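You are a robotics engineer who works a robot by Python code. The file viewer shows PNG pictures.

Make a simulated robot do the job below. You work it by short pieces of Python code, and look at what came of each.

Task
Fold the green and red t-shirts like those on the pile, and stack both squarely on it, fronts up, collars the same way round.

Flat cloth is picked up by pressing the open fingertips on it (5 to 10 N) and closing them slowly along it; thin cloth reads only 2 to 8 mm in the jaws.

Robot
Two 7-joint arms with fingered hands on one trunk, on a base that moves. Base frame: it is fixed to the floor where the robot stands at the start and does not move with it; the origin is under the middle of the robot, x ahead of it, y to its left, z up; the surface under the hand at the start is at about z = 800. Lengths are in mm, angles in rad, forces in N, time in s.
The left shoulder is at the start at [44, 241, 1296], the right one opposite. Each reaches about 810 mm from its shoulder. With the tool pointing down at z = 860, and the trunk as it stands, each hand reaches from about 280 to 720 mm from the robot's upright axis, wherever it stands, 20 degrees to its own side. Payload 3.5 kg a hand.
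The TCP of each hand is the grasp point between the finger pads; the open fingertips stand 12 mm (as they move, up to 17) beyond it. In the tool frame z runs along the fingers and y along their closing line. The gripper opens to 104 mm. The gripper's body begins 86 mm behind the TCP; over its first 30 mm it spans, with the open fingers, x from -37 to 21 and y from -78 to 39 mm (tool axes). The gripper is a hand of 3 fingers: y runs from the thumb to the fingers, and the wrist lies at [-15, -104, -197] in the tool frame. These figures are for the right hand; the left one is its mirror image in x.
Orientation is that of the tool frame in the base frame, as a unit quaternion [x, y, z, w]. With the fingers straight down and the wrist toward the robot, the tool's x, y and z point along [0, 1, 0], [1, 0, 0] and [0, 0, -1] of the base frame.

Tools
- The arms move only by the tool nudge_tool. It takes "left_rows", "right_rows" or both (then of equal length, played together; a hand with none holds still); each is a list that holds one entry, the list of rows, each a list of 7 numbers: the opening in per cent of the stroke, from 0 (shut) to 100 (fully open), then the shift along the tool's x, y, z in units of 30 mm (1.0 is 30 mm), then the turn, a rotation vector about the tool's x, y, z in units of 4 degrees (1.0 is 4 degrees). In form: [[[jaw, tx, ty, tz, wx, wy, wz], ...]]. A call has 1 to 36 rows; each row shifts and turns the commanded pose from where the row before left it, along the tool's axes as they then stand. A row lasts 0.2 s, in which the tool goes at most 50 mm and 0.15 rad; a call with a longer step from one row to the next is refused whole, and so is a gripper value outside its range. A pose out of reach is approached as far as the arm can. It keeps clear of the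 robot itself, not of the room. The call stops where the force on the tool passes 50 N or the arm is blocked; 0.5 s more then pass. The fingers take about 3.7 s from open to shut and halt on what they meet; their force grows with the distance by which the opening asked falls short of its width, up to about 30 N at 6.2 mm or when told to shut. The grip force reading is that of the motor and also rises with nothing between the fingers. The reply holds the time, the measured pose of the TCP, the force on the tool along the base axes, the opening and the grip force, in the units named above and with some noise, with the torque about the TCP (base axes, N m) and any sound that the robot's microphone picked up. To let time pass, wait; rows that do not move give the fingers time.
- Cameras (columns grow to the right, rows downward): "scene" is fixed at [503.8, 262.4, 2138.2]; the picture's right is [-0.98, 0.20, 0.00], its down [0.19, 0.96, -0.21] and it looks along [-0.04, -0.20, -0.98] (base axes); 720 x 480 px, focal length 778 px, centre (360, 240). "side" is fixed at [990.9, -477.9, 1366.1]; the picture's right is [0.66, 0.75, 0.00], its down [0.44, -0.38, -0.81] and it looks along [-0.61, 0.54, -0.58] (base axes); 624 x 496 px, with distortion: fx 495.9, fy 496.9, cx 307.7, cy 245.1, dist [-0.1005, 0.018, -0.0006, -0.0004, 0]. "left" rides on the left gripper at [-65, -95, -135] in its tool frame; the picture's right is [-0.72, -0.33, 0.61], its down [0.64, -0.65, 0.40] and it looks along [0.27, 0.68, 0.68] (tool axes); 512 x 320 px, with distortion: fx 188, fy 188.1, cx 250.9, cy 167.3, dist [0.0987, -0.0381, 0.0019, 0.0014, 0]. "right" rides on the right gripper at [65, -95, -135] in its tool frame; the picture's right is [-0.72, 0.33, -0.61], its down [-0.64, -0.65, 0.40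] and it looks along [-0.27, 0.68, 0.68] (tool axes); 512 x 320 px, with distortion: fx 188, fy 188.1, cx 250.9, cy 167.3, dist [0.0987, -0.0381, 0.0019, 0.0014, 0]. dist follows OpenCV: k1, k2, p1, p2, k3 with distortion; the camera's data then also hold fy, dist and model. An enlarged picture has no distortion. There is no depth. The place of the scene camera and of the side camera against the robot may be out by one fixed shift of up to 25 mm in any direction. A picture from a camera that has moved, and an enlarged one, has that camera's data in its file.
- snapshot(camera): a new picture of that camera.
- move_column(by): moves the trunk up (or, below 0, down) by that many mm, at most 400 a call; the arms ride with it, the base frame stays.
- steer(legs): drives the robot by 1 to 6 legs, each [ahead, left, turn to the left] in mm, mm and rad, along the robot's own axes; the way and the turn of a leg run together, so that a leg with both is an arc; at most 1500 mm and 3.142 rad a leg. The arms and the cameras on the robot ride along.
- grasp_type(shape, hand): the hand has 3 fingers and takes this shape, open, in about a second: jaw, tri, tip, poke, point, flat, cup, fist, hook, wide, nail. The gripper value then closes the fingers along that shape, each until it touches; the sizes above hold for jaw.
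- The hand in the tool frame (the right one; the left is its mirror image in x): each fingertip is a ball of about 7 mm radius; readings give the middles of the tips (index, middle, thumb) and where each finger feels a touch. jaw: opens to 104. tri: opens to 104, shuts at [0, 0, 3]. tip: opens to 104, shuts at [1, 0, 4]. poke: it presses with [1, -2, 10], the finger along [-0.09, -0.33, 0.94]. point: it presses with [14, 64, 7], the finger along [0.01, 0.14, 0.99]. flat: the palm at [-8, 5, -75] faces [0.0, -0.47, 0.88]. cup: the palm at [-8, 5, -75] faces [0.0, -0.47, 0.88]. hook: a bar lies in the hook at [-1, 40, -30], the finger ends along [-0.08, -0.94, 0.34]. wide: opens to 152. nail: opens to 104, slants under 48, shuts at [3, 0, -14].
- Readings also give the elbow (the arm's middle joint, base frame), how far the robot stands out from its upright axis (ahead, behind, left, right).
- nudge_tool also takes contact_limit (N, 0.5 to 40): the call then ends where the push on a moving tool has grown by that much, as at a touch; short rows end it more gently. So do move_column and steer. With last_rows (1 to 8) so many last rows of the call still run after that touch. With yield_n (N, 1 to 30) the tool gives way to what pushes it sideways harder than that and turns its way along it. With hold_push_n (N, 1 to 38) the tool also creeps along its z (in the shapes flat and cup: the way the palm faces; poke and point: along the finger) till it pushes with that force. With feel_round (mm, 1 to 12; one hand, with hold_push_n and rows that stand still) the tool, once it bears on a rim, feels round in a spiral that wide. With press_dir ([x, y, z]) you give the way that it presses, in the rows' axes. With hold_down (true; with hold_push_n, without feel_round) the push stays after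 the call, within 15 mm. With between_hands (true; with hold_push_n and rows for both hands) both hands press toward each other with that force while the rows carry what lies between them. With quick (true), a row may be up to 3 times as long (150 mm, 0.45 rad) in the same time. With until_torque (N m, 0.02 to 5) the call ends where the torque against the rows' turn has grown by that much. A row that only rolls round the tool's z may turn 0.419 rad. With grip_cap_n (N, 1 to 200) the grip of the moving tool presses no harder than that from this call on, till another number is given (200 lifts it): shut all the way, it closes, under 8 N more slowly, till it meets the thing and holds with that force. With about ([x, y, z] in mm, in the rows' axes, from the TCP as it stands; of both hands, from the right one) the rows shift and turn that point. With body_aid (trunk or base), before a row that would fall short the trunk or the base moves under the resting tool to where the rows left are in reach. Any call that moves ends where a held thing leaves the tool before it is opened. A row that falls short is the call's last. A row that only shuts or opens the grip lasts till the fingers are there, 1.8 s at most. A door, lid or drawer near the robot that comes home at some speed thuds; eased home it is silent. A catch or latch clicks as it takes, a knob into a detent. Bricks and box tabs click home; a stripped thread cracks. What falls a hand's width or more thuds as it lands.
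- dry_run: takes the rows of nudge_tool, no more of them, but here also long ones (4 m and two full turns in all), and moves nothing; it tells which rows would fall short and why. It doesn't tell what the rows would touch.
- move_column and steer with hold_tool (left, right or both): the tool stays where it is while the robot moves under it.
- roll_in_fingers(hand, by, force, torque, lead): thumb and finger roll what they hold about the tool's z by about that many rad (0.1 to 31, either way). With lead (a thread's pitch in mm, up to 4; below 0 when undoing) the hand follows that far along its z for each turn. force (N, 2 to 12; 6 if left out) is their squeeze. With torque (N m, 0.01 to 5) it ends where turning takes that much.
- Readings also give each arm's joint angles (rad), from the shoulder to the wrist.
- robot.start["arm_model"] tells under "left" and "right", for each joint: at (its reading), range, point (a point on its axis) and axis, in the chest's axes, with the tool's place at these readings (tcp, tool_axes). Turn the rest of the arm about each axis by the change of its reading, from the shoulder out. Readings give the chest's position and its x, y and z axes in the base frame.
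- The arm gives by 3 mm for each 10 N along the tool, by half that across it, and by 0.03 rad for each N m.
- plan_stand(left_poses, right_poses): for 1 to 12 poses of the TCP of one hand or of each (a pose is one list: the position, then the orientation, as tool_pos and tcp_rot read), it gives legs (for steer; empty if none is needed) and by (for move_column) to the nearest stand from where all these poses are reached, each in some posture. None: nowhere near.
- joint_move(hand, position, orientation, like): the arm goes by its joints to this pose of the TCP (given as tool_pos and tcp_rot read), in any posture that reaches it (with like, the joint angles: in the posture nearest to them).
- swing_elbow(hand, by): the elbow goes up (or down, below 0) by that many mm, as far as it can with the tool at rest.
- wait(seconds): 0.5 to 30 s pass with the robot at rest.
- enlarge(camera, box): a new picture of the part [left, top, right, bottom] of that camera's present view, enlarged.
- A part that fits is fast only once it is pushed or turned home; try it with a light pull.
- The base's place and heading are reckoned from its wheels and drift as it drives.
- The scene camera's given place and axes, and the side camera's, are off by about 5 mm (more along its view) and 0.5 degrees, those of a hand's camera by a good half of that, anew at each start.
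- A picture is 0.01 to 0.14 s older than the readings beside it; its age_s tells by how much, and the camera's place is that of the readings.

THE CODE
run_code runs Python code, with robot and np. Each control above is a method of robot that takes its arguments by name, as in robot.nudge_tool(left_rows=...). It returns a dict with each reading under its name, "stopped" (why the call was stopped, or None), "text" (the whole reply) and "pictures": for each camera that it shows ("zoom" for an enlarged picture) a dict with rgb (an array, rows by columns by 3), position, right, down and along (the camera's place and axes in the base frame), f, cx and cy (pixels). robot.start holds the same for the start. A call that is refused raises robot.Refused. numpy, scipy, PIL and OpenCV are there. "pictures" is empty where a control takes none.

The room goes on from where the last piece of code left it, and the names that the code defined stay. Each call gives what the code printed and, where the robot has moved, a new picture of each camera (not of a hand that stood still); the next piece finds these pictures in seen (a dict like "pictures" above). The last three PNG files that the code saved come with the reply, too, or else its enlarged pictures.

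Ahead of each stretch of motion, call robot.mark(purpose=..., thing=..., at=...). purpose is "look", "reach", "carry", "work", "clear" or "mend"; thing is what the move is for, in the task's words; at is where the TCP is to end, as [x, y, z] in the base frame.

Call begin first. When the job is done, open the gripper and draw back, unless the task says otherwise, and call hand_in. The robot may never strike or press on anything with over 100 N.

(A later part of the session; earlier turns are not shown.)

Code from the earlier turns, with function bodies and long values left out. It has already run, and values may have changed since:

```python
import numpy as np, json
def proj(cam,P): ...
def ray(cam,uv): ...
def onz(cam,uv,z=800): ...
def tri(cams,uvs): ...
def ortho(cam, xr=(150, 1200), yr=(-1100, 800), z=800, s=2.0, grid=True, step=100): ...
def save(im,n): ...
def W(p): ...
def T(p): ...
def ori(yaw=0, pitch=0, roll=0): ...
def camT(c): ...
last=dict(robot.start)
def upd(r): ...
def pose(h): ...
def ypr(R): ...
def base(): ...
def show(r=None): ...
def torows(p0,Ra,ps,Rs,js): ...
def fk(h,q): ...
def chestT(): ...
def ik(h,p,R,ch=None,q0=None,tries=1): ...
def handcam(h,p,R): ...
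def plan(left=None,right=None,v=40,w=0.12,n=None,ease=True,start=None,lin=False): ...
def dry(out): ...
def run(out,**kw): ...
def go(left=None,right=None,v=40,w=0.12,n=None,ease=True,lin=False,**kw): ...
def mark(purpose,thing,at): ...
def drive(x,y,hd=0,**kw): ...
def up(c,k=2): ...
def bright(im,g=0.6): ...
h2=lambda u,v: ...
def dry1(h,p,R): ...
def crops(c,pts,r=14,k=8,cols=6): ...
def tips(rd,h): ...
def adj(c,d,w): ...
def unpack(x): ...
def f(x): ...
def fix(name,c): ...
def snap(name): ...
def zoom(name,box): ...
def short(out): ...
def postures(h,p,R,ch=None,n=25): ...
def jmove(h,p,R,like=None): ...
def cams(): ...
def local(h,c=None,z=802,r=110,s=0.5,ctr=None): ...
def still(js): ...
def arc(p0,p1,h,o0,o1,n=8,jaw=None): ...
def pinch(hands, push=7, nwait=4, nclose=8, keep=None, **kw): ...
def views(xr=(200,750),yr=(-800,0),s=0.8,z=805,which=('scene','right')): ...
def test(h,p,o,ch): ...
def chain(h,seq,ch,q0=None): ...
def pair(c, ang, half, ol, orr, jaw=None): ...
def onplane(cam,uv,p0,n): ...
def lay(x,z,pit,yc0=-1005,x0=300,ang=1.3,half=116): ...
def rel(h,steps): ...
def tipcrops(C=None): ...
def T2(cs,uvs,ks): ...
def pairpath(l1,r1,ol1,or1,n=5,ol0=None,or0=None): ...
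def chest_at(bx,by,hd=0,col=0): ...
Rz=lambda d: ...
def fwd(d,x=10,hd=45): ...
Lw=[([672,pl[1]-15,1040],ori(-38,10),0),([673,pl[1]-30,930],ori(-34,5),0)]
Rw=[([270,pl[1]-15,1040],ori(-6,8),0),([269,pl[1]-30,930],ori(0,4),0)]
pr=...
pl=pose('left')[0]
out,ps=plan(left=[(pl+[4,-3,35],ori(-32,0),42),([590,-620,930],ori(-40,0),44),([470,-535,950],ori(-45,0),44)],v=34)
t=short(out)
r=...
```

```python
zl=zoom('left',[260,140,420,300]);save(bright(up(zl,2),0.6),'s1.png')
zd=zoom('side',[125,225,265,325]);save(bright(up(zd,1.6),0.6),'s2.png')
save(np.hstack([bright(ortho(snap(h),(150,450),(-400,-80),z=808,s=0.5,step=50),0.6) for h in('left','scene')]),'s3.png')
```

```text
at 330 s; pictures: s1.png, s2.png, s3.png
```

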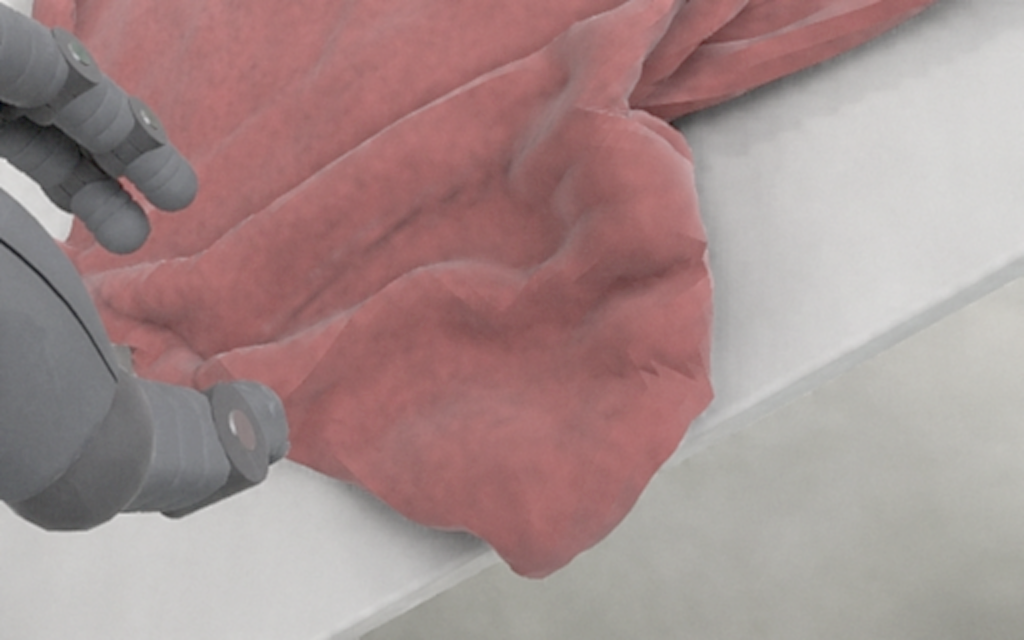

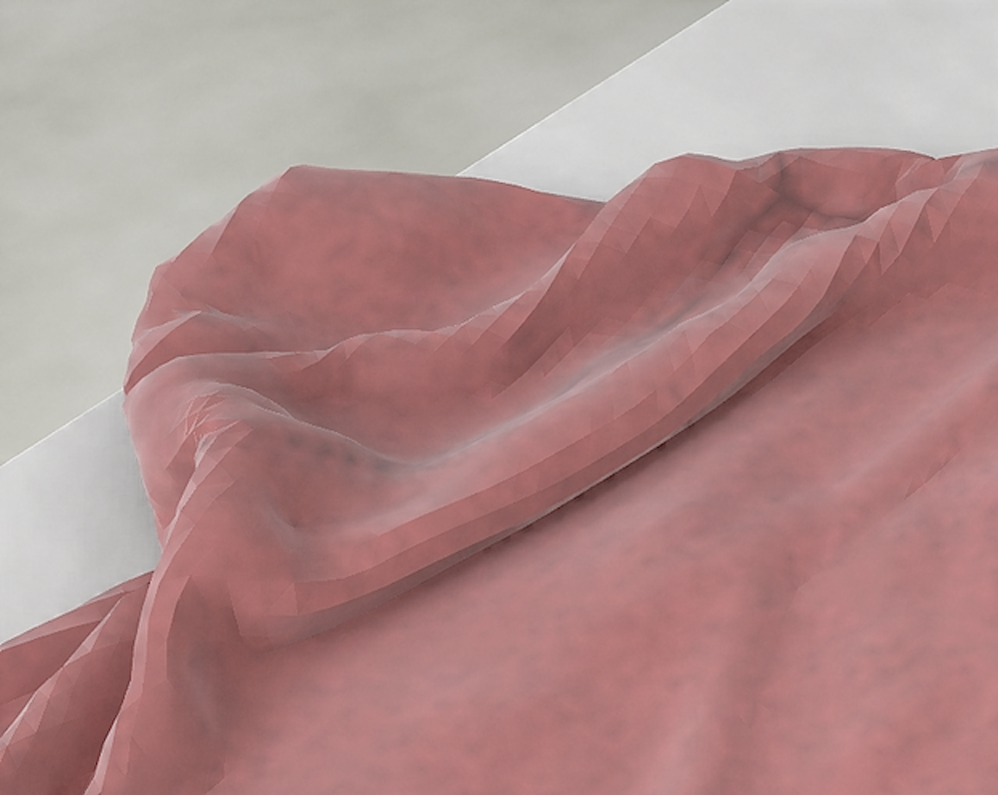

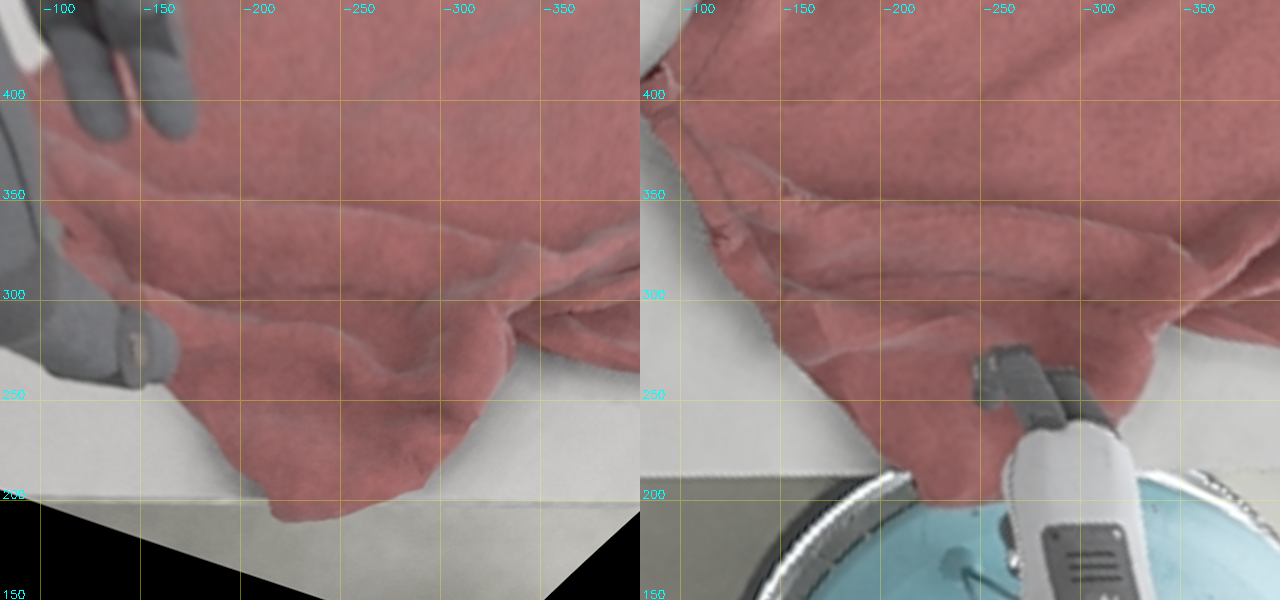

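```python
g=np.array([236.,-232,0])
r=go(left=[(g+[4,2,870],ori(0,1),38),(g+[0,0,818],ori(0,2),37)],v=24)
r=pinch(['left'],push=7,nwait=6,nclose=8,keep={'left':0.0},grip_cap_n=20);print(last['left_fingertips'])
if not r['stopped'] and last['left_gripper_width']>1:
    mark('work','red t-shirt: pull the near side flat',[120,-225,840])
    out,ps=plan(left=[([225,-231,836],ori(0,-2),0),([160,-226,842],ori(0,-10),0)],v=18);t=short(out);print(t)
    if 'fall short' not in t:
        r=run(out);b=base();r=drive(b[0]-40,b[1],np.degrees(b[2]));show(r);print(last['left_fingertips'],last['right_fingertips'])
        save(bright(ortho(snap('scene'),(50,850),(-800,120),z=805,s=1.0,step=50),0.7),'s1.png')
```

```text
stopped: None
left [ 236.27 -232.69  814.9 ] ypr [-0.    1.81  0.12] F [-1.87  0.33  9.  ] w 39.0 gf 0.0 elbow [  24.84   32.26 1085.  ]
right [ 270.15 -707.78  832.5 ] ypr [ 3.03  2.2  -0.06] F [-0.14 -0.17  0.  ] w 7.8 gf 20.3 elbow [  22.34 -967.47 1072.  ]
t 333.5 base [-159.83 -468.43] 0.78 chest [-109.87 -469.32 1189.4 ] [0.962, 0.234, -0.14]
stopped: None
left [ 236.53 -233.37  813.2 ] ypr [-0.   2.2 -0. ] F [ 0.05 -0.22  6.4 ] w 7.0 gf 20.1 elbow [  24.62   31.29 1084.1 ]
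right [ 270.24 -707.8   832.6 ] ypr [ 3.03  2.2  -0.06] F [ 0.15 -0.24 -0.1 ] w 7.8 gf 19.9 elbow [  22.12 -968.44 1072.  ]
t 337.6 base [-159.86 -468.52] 0.78 chest [-109.77 -469.34 1189.4 ] [0.962, 0.234, -0.141]
[[-5.3, 9.6, 4.3], [10.9, 11.0, 2.8], [-0.2, -5.8, 1.2]]
left hand would fall short: row 8 (row 8: joint 4 at its end (1 is at the shoulder); short by 9.0 mm and 0.0 rad; the last pose is in reach with the trunk moved by 50.0 mm; with body_aid the robot looks for a place from which the
at 338 s; pictures: scene, left, side
```

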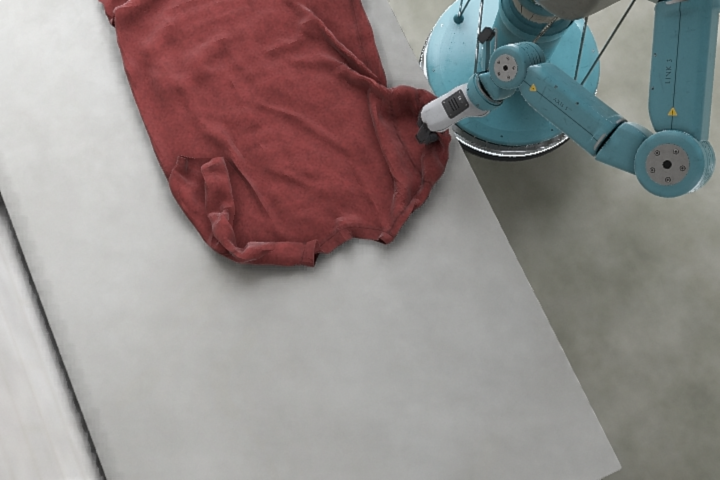

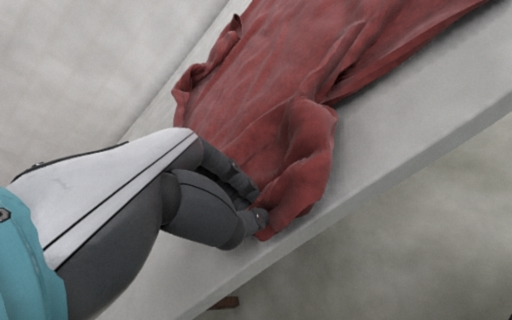

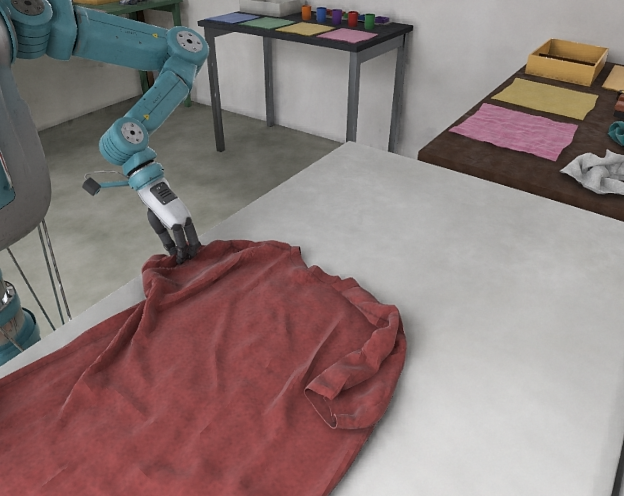

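```python
out,ps=plan(left=[([226,-231,834],ori(0,-4),0),([180,-226,838],ori(0,-15),0)],v=18);t=short(out);print(t)
if 'fall short' not in t:
    r=run(out);b=base();r=drive(b[0]-55,b[1],np.degrees(b[2]),hold_tool='right');show(r);print(last['left_fingertips'],last['right_fingertips'])
    save(bright(ortho(snap('scene'),(50,850),(-800,120),z=805,s=1.0,step=50),0.7),'s1.png')
```

```text
every row is in reach
stopped: None
left [ 125.97 -225.56  835.3 ] ypr [ -0.07 -15.31  -0.16] F [ 0.01 -0.41 -0.6 ] w 6.2 gf 20.2 elbow [ -33.56   41.55 1108.  ]
right [ 271.82 -707.65  832.2 ] ypr [3.02 2.22 0.1 ] F [ 0.15 -0.24 -0.6 ] w 7.8 gf 20.2 elbow [  -5.64 -950.79 1062.  ]
t 341.2 base [-214.75 -469.89] 0.84 chest [-163.06 -469.53 1189.3 ] [0.962, 0.234, -0.142]
[[-5.3, 9.6, 4.3], [11.5, 8.9, 3.3], [0.0, -6.1, 2.0]] [[4.7, 11.8, 3.1], [-10.9, 9.4, 3.2], [0.8, -2.8, 0.9]]
at 341 s; pictures: scene, left, side, s1.png
```

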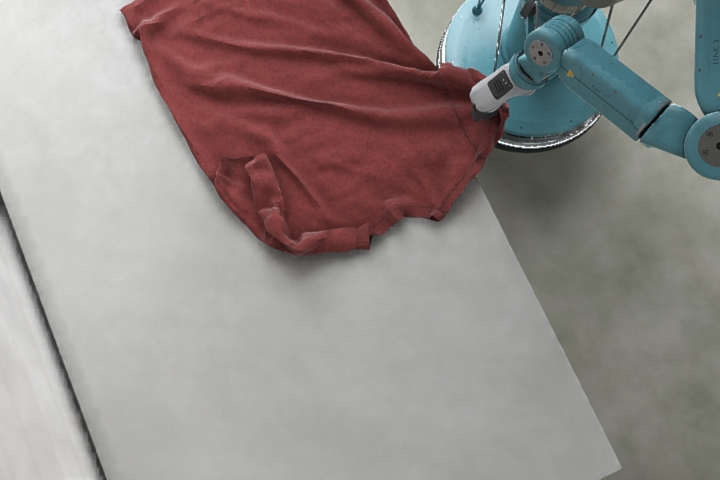

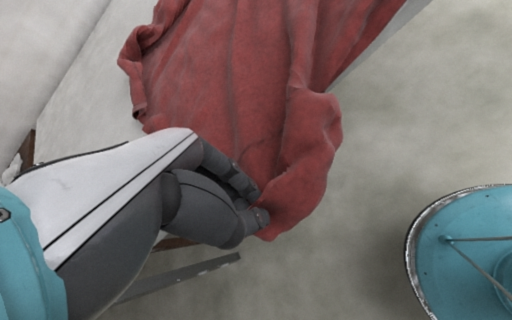

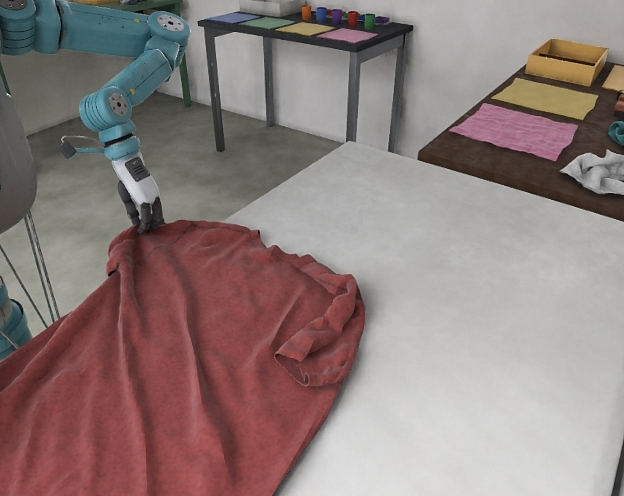

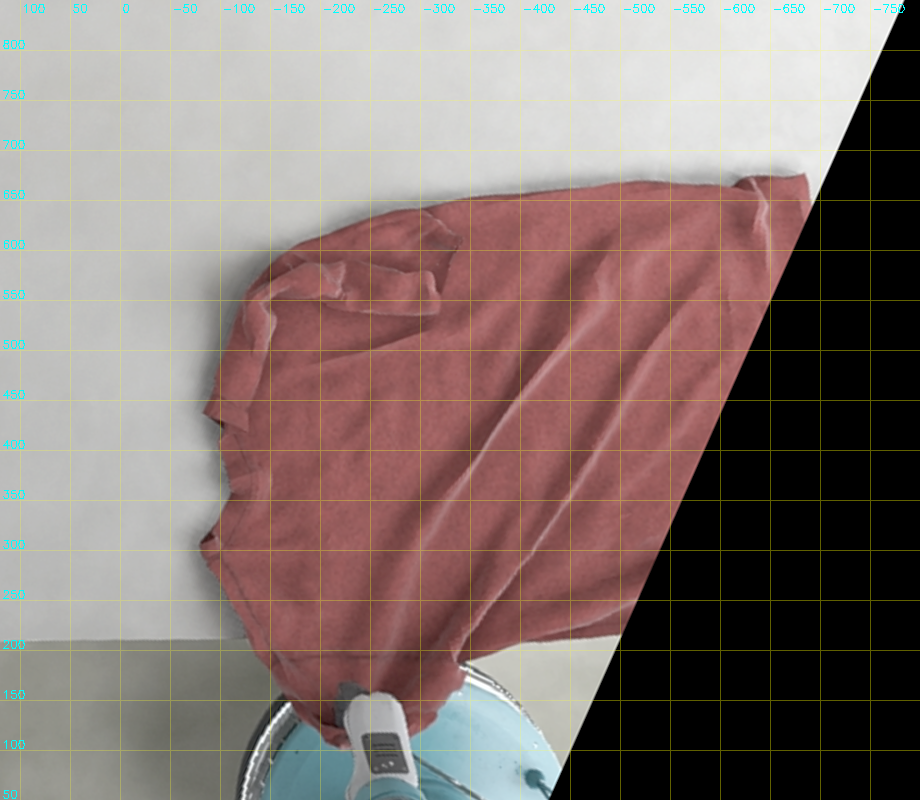

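```python
mark('work','red t-shirt: draw it straight',[195,-722,832])
out,ps=plan(right=[([196,-722,830],ori(2,0),0)],v=14);t=short(out);print(t)
if 'fall short' not in t:
    r=run(out);show(r);print(last['left_fingertips'],last['right_fingertips'])
    save(bright(ortho(snap('scene'),(50,850),(-800,120),z=805,s=1.0,step=50),0.7),'s1.png')
    save(bright(ortho(snap('right'),(50,850),(-800,120),z=805,s=1.0,step=50),0.6),'s2.png')
```

```text
every row is in reach
stopped: None
left [ 125.51 -225.35  835.5 ] ypr [ -0.07 -15.31  -0.16] F [ 0.1  -0.02 -0.5 ] w 6.1 gf 20.0 elbow [ -33.56   41.55 1108.  ]
right [ 195.96 -722.16  830.8 ] ypr [2.04 0.11 0.23] F [-0.08  0.12 -0.5 ] w 7.8 gf 20.2 elbow [ -47.8  -978.06 1081.  ]
t 343.2 base [-214.87 -469.97] 0.84 chest [-163.53 -469.32 1189.3 ] [0.962, 0.234, -0.141]
[[-5.3, 9.6, 4.3], [11.5, 8.9, 3.3], [0.0, -6.1, 2.0]] [[5.7, 11.9, 2.6], [-10.9, 9.4, 3.2], [0.8, -2.8, 0.9]]
at 344 s; pictures: scene, right, side, s1.png, s2.png
```

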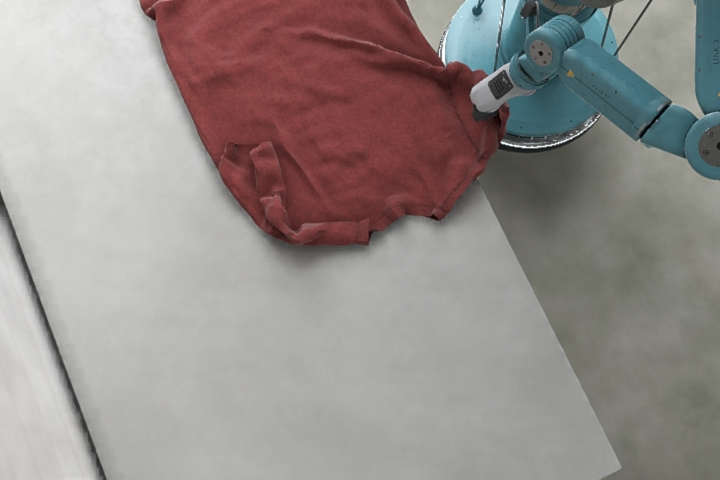

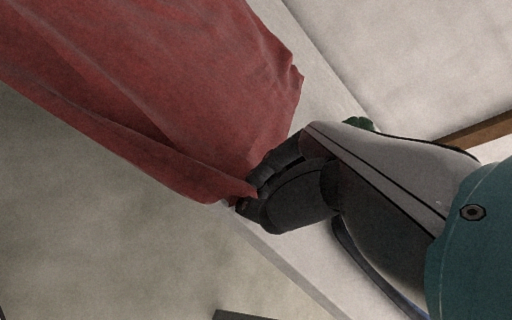

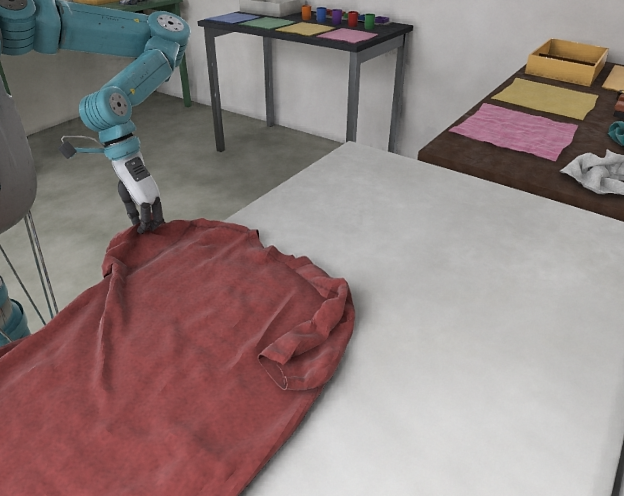

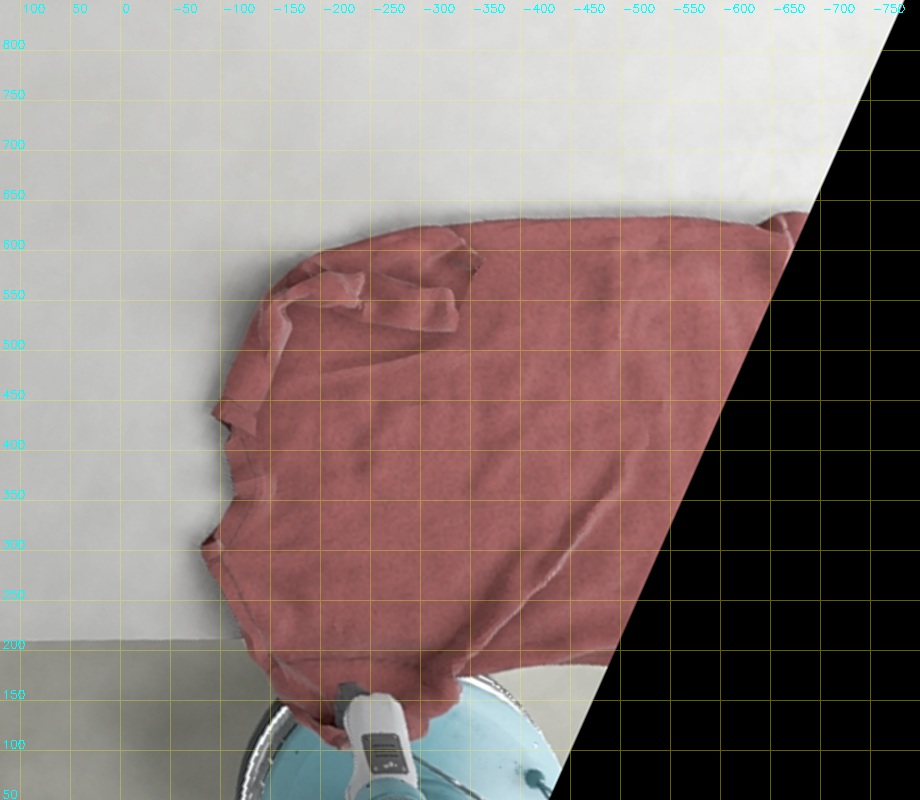

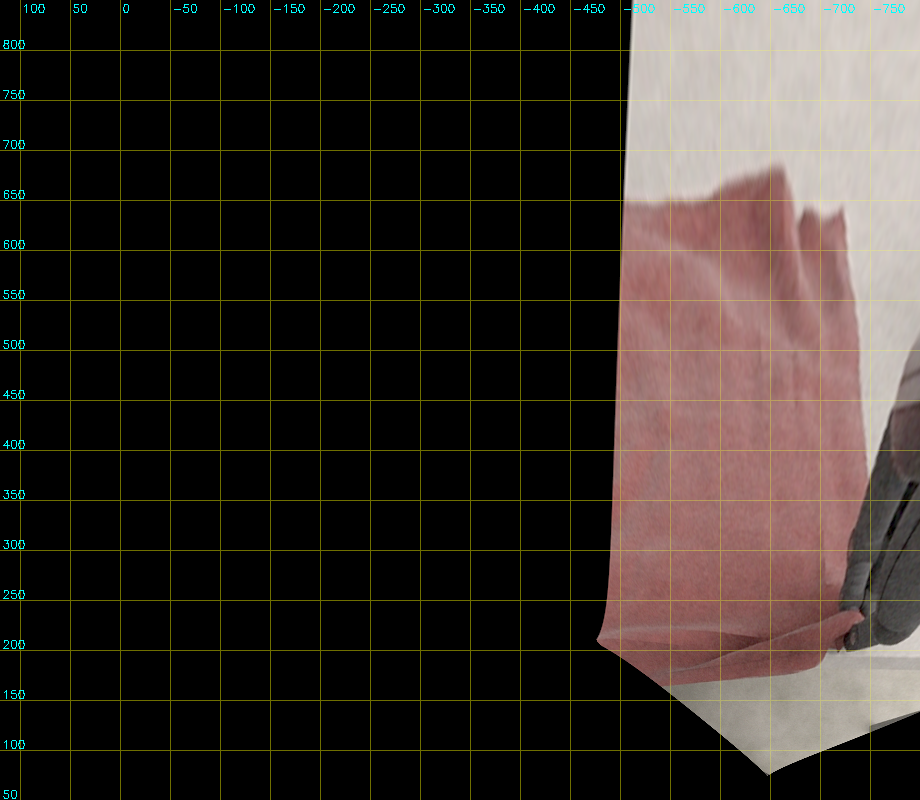

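```python
pl,pr=pose('left')[0],pose('right')[0]
el=[368,-230,828];er=[316,-724,824]
La=arc(pl,el,72,(0,-15,0),(0,-28,0));pit=[-21,-25,-26,-26,-26,-27,-28,-28]
La=[(p+np.array([8 if i<2 else 0,0,0]),ori(0,pit[i]),None) for i,(p,R,j) in enumerate(La)]
out,ps=plan(left=La,right=arc(pr,er,36,(2,0,0),(0,-34,0)),v=20,w=0.07)
t=short(out);print(len(out['left']),t)
if 'fall short' not in t:
    mark('work','red t-shirt: fold near side',el)
    r=run(out);show(r)
    save(bright(ortho(snap('scene'),(150,750),(-800,0),z=806,s=0.8,step=50),0.7),'s1.png')
    save(bright(ortho(snap('right'),(150,750),(-800,0),z=806,s=0.8,step=50),0.6),'s2.png')
```

```text
18 every row is in reach
stopped: None
left [ 367.75 -230.21  828.1 ] ypr [ -0.   -27.9    0.11] F [-0.68  0.16 -0.6 ] w 5.8 gf 20.2 elbow [ 114.15 -106.2  1095.  ]
right [ 315.88 -724.01  823.2 ] ypr [ -0.02 -34.01  -0.05] F [ 0.69  0.77 -1.3 ] w 7.6 gf 20.2 elbow [  91.15 -864.23 1068.  ]
t 347.6 base [-214.87 -469.97] 0.84 chest [-163.94 -469.33 1190.2 ] [0.962, 0.234, -0.14]
at 348 s; pictures: scene, right, left, side, s1.png, s2.png
```

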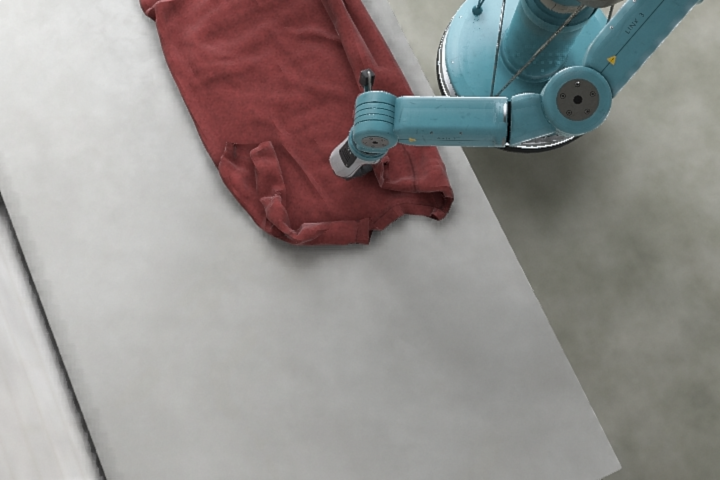

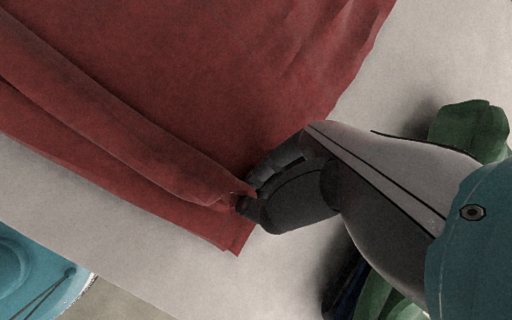

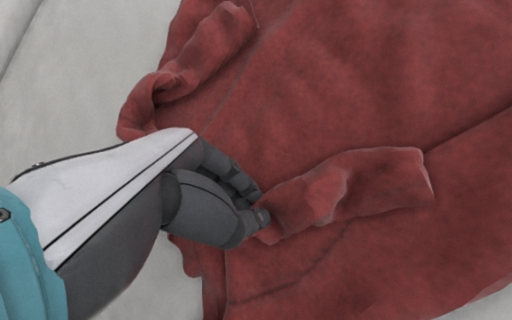

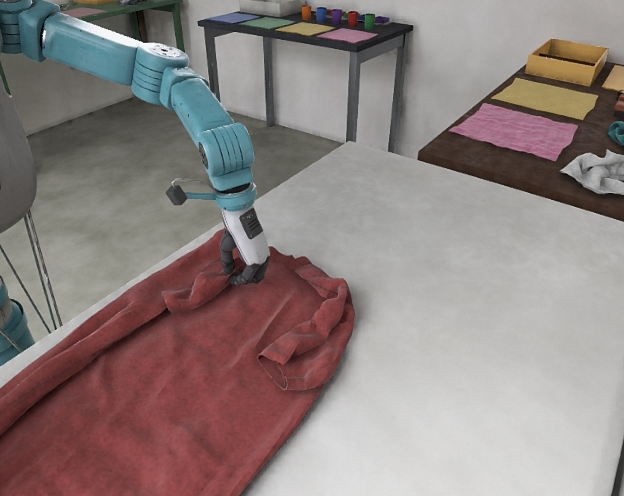

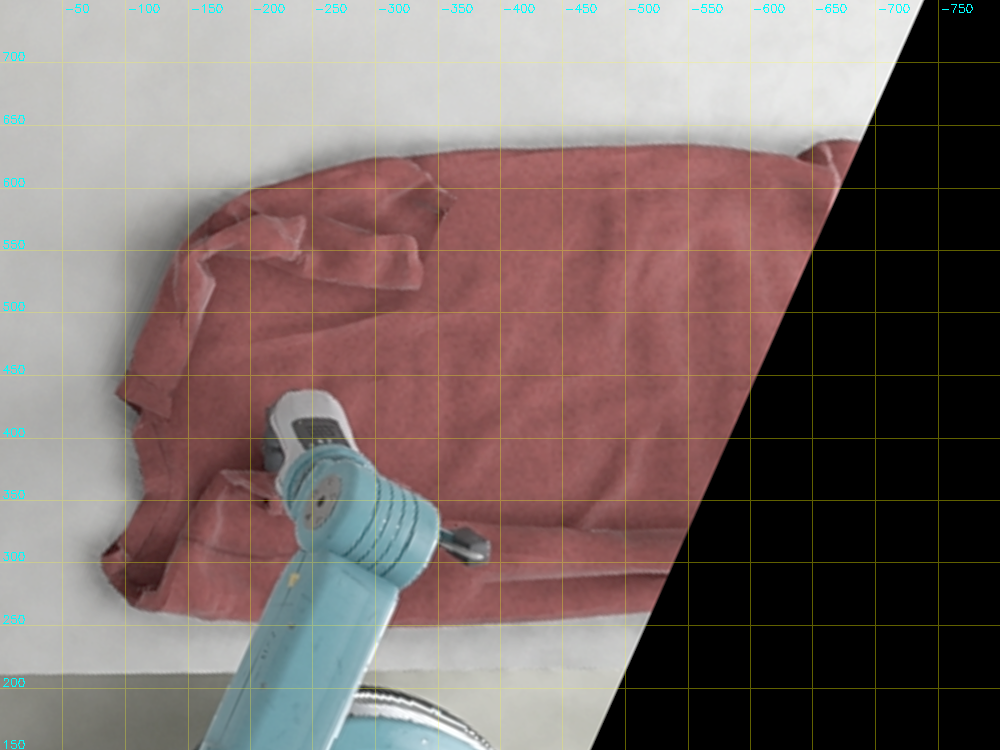

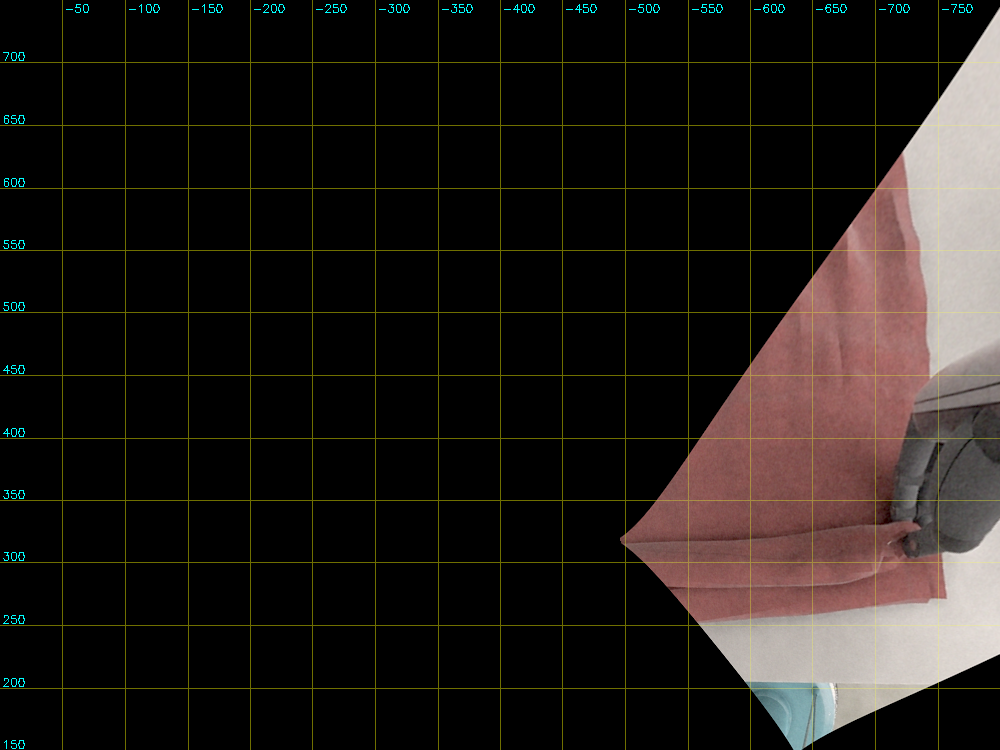

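```python
show()
mark('clear','red t-shirt',[400,-250,920])
pl,pr=pose('left')[0],pose('right')[0]
r=go(left=[(pl+[4,0,5],None,26)],right=[(pr+[0,0,6],None,26)],n=5,ease=False);show(r)
out,_=plan(left=[(pl+[22,0,32],ori(0,-22),32),([385,-255,925],ori(0,0),42)],right=[(pr+[24,0,30],ori(0,-26),32),([385,-715,915],ori(0,0),40)],v=26,w=0.11)
t=short(out);print(t)
if 'fall short' not in t:
    r=run(out);show(r)
    mark('reach','red t-shirt: far sleeve and far hem corner',[540,-320,820])
    r=drive(-60,-480,0);show(r)
    save(bright(ortho(snap('scene'),(150,750),(-800,0),z=806,s=0.8,step=50),0.7),'s1.png')
    save(bright(ortho(snap('right'),(150,750),(-800,0),z=806,s=0.8,step=50),0.6),'s2.png')
    save(bright(ortho(snap('left'),(350,700),(-450,-50),z=815,s=0.45,step=50),0.6),'s3.png')
```

```text
left [ 367.75 -230.21  828.1 ] ypr [ -0.   -27.9    0.11] F [-0.68  0.16 -0.6 ] w 5.8 gf 20.2 elbow [ 114.15 -106.2  1095.  ]
right [ 315.88 -724.01  823.2 ] ypr [ -0.02 -34.01  -0.05] F [ 0.69  0.77 -1.3 ] w 7.6 gf 20.2 elbow [  91.15 -864.23 1068.  ]
t 347.6 base [-214.87 -469.97] 0.84 chest [-163.94 -469.33 1190.2 ] [0.962, 0.234, -0.14]
stopped: None
left [ 371.66 -230.19  832.7 ] ypr [  0.2  -27.97   0.26] F [-1.08  0.66 -1.4 ] w 26.6 gf 0.1 elbow [ 116.41 -109.79 1097.  ]
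right [ 315.66 -724.06  829.7 ] ypr [ -0.08 -34.03  -0.23] F [ 0.56 -0.23 -1.5 ] w 25.6 gf 0.0 elbow [  90.71 -866.18 1071.  ]
t 349.3 base [-214.87 -469.97] 0.84 chest [-163.84 -469.35 1190.2 ] [0.962, 0.234, -0.14]
every row is in reach
stopped: None
left [ 385.16 -254.52  925.  ] ypr [-0.   -0.09 -0.07] F [0.04 0.19 0.1 ] w 43.7 gf 0.0 elbow [  82.78  -41.66 1120.  ]
right [ 384.74 -714.97  914.9 ] ypr [-0.09 -0.07  0.09] F [0.02 0.1  0.  ] w 40.2 gf 0.1 elbow [  65.58 -908.64 1088.  ]
t 351.4 base [-214.87 -469.97] 0.84 chest [-163.31 -469.27 1188.9 ] [0.962, 0.234, -0.142]
stopped: None
left [ 546.31 -272.08  925.1 ] ypr [-0.82 -0.18 -0.14] F [ 0.02  0.1  -0.5 ] w 43.8 gf 0.0 elbow [ 246.82  -55.57 1120.  ]
right [ 540.45 -732.11  914.4 ] ypr [-0.9  -0.23  0.11] F [-0.4  -0.42 -0.5 ] w 40.2 gf 0.1 elbow [ 218.65 -921.17 1088.  ]
t 353.1 base [ -59.17 -481.76] -0.02 chest [  -4.93 -479.22 1188.8 ] [0.965, 0.221, -0.142]
at 353 s; pictures: scene, right, left, side, s1.png, s2.png, s3.png
```

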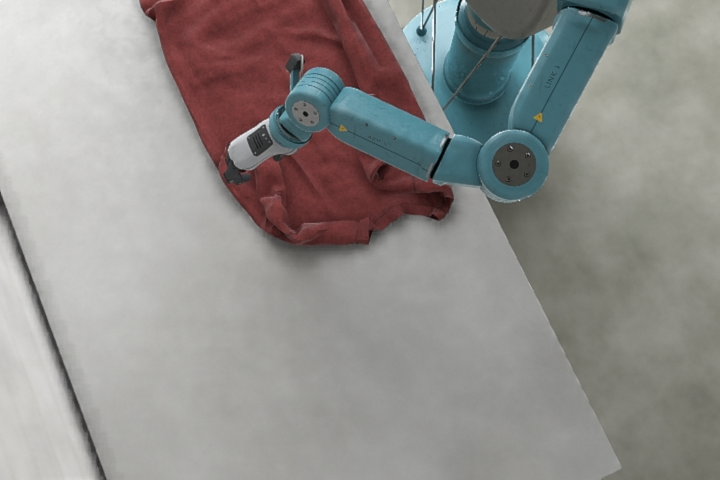

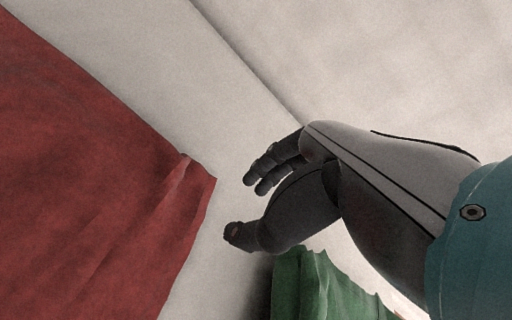

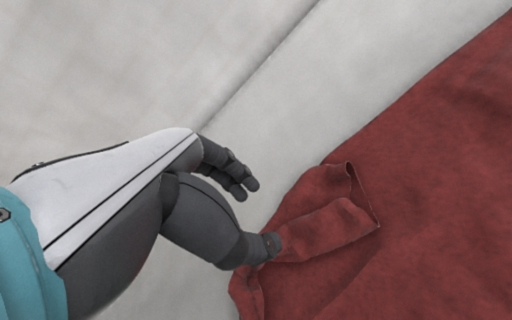

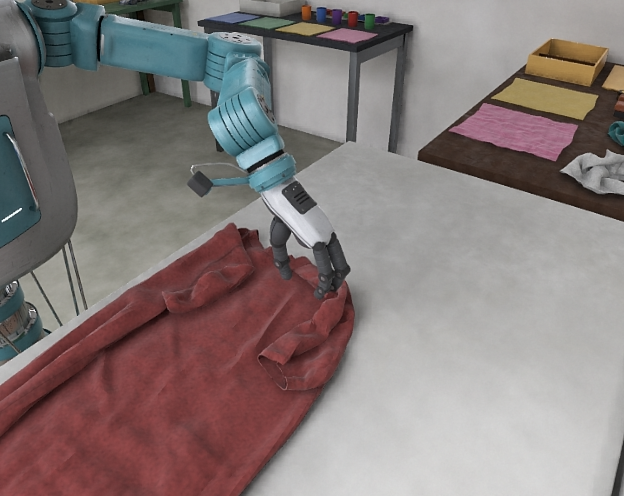

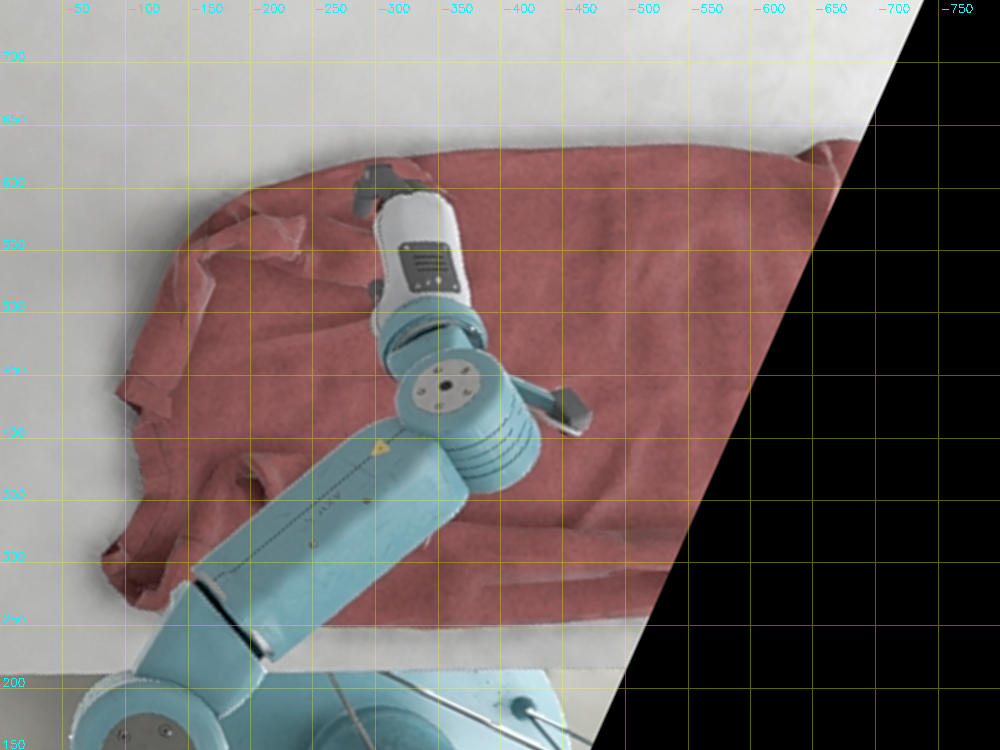

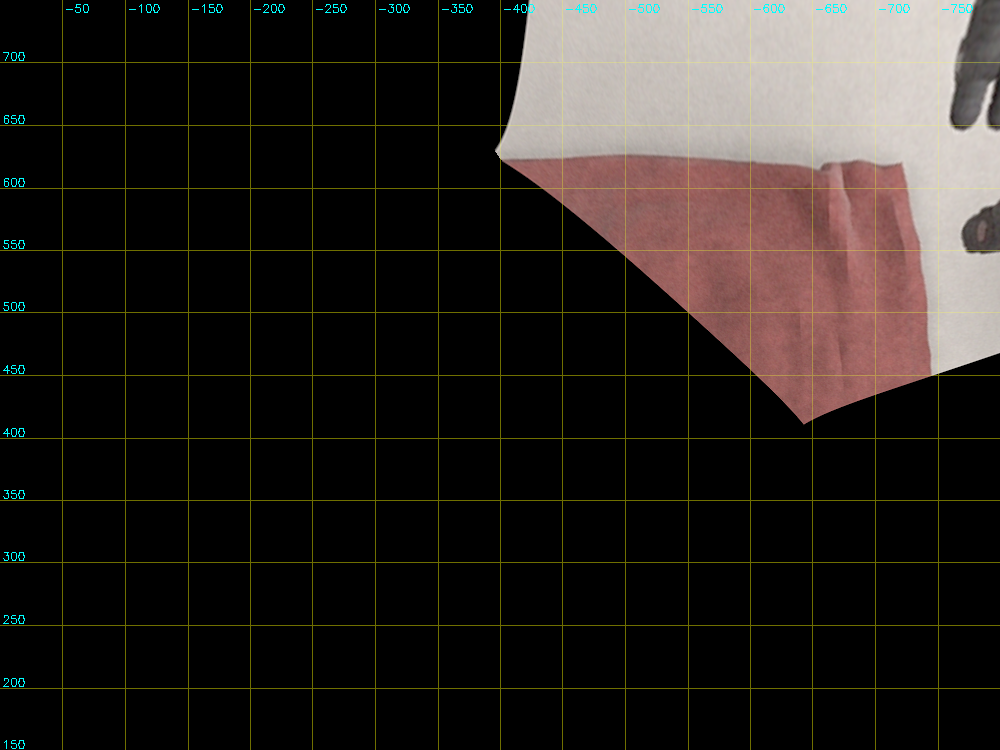

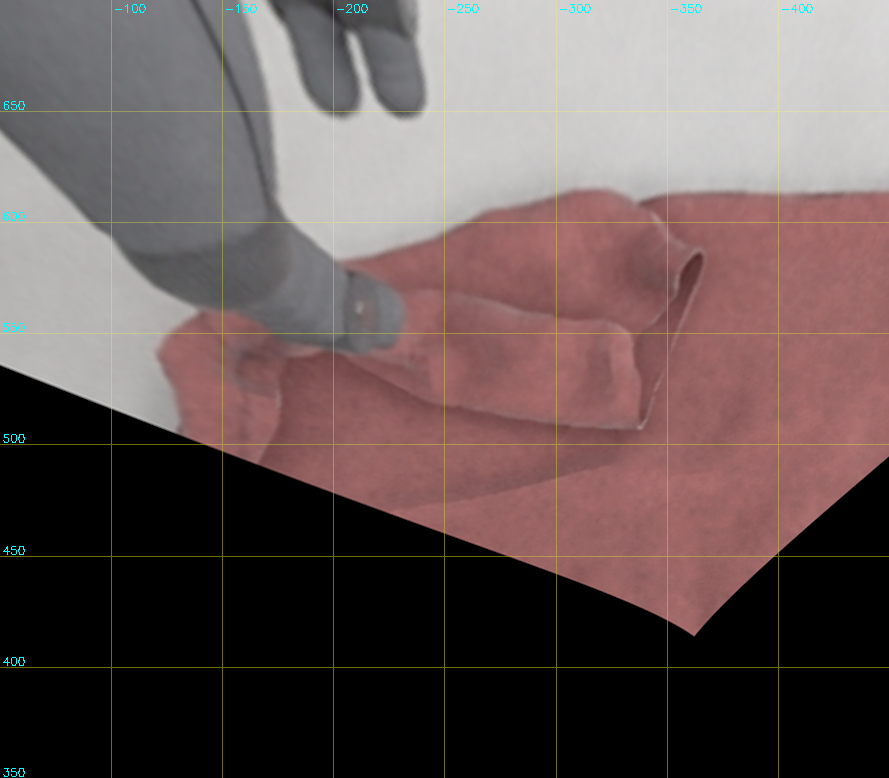

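```python
import inspect
print(pose('left')[0], pose('right')[0], base())
```

```text
[ 546.31 -272.08  925.1 ] [ 540.45 -732.11  914.4 ] [ -59.17 -481.76   -0.  ]
at 353 s; pictures: none, as the robot has not moved
```

```python
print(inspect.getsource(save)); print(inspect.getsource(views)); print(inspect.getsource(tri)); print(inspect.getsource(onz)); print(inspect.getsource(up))
sc=snap('scene'); sd=snap('side'); cl=snap('left'); cr=snap('right')
a=ortho(sc,(150,900),(-1250,200),z=803,s=1.3)
b=ortho(sd,(150,900),(-1250,200),z=803,s=1.3)
save(bright(a,0.8),'a.png'); save(bright(b,0.8),'b.png')
save(np.hstack([up(bright(cl['rgb'],0.7),1.6),up(bright(cr['rgb'],0.7),1.6)]),'c.png')
```

```text
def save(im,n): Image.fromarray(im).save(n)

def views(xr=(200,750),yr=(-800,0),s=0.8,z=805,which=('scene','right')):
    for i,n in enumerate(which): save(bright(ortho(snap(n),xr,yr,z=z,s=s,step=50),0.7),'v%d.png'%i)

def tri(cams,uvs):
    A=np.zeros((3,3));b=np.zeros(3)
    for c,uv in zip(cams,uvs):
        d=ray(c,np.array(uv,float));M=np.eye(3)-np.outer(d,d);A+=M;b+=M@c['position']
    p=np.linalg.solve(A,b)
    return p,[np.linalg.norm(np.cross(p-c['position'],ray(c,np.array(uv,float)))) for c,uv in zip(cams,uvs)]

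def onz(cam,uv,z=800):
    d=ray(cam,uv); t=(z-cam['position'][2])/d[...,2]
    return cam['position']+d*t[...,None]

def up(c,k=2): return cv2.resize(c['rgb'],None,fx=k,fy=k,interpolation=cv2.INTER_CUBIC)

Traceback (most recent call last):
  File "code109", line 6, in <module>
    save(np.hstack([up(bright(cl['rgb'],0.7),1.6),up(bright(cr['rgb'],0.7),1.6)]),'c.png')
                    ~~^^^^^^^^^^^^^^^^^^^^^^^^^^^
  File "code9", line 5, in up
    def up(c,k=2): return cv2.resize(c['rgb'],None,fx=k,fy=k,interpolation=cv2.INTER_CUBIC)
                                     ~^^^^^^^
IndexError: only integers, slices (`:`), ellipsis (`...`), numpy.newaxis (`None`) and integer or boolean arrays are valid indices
at 353 s; pictures: a.png, b.png
```

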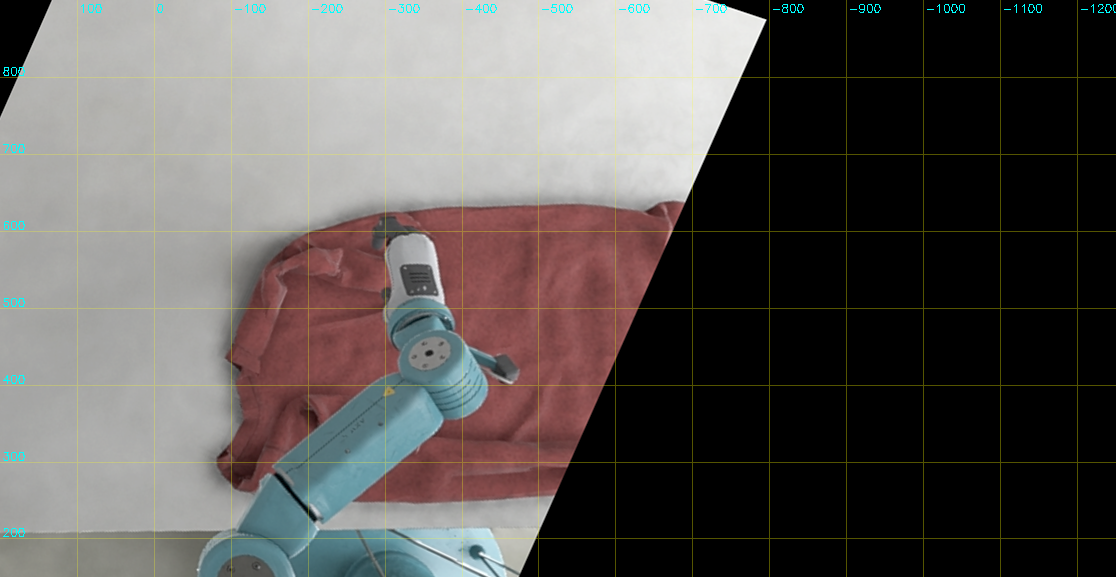

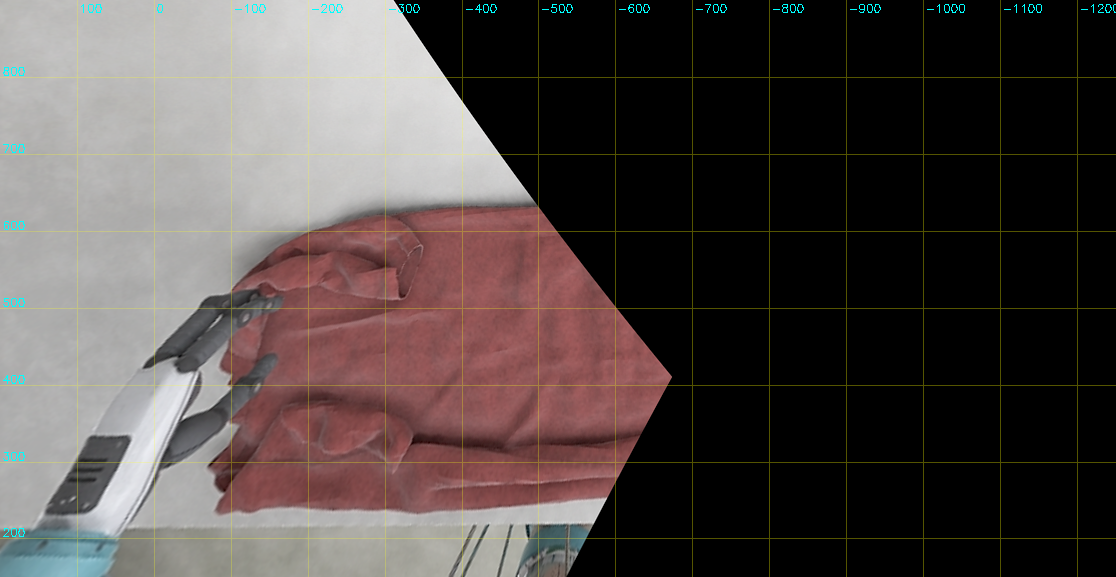

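```python
save(np.hstack([bright(up(cl,1.6),0.7),bright(up(cr,1.6),0.7)]),'c.png')
P=proj(sd,np.array([[530,-280,815.]]));print(P)
z=zoom('side',[P[0,0]-110,P[0,1]-90,P[0,0]+110,P[0,1]+85]); save(bright(z['rgb'],0.7),'d.png')
a=ortho(cl,(200,750),(-850,-50),z=805,s=1.0,step=50); b=ortho(cr,(200,750),(-850,-50),z=803,s=1.0,step=50)
save(np.hstack([bright(a,0.7),bright(b,0.7)]),'e.png')
```

```text
[[284.98 338.12]]
at 353 s; pictures: c.png, d.png, e.png
```

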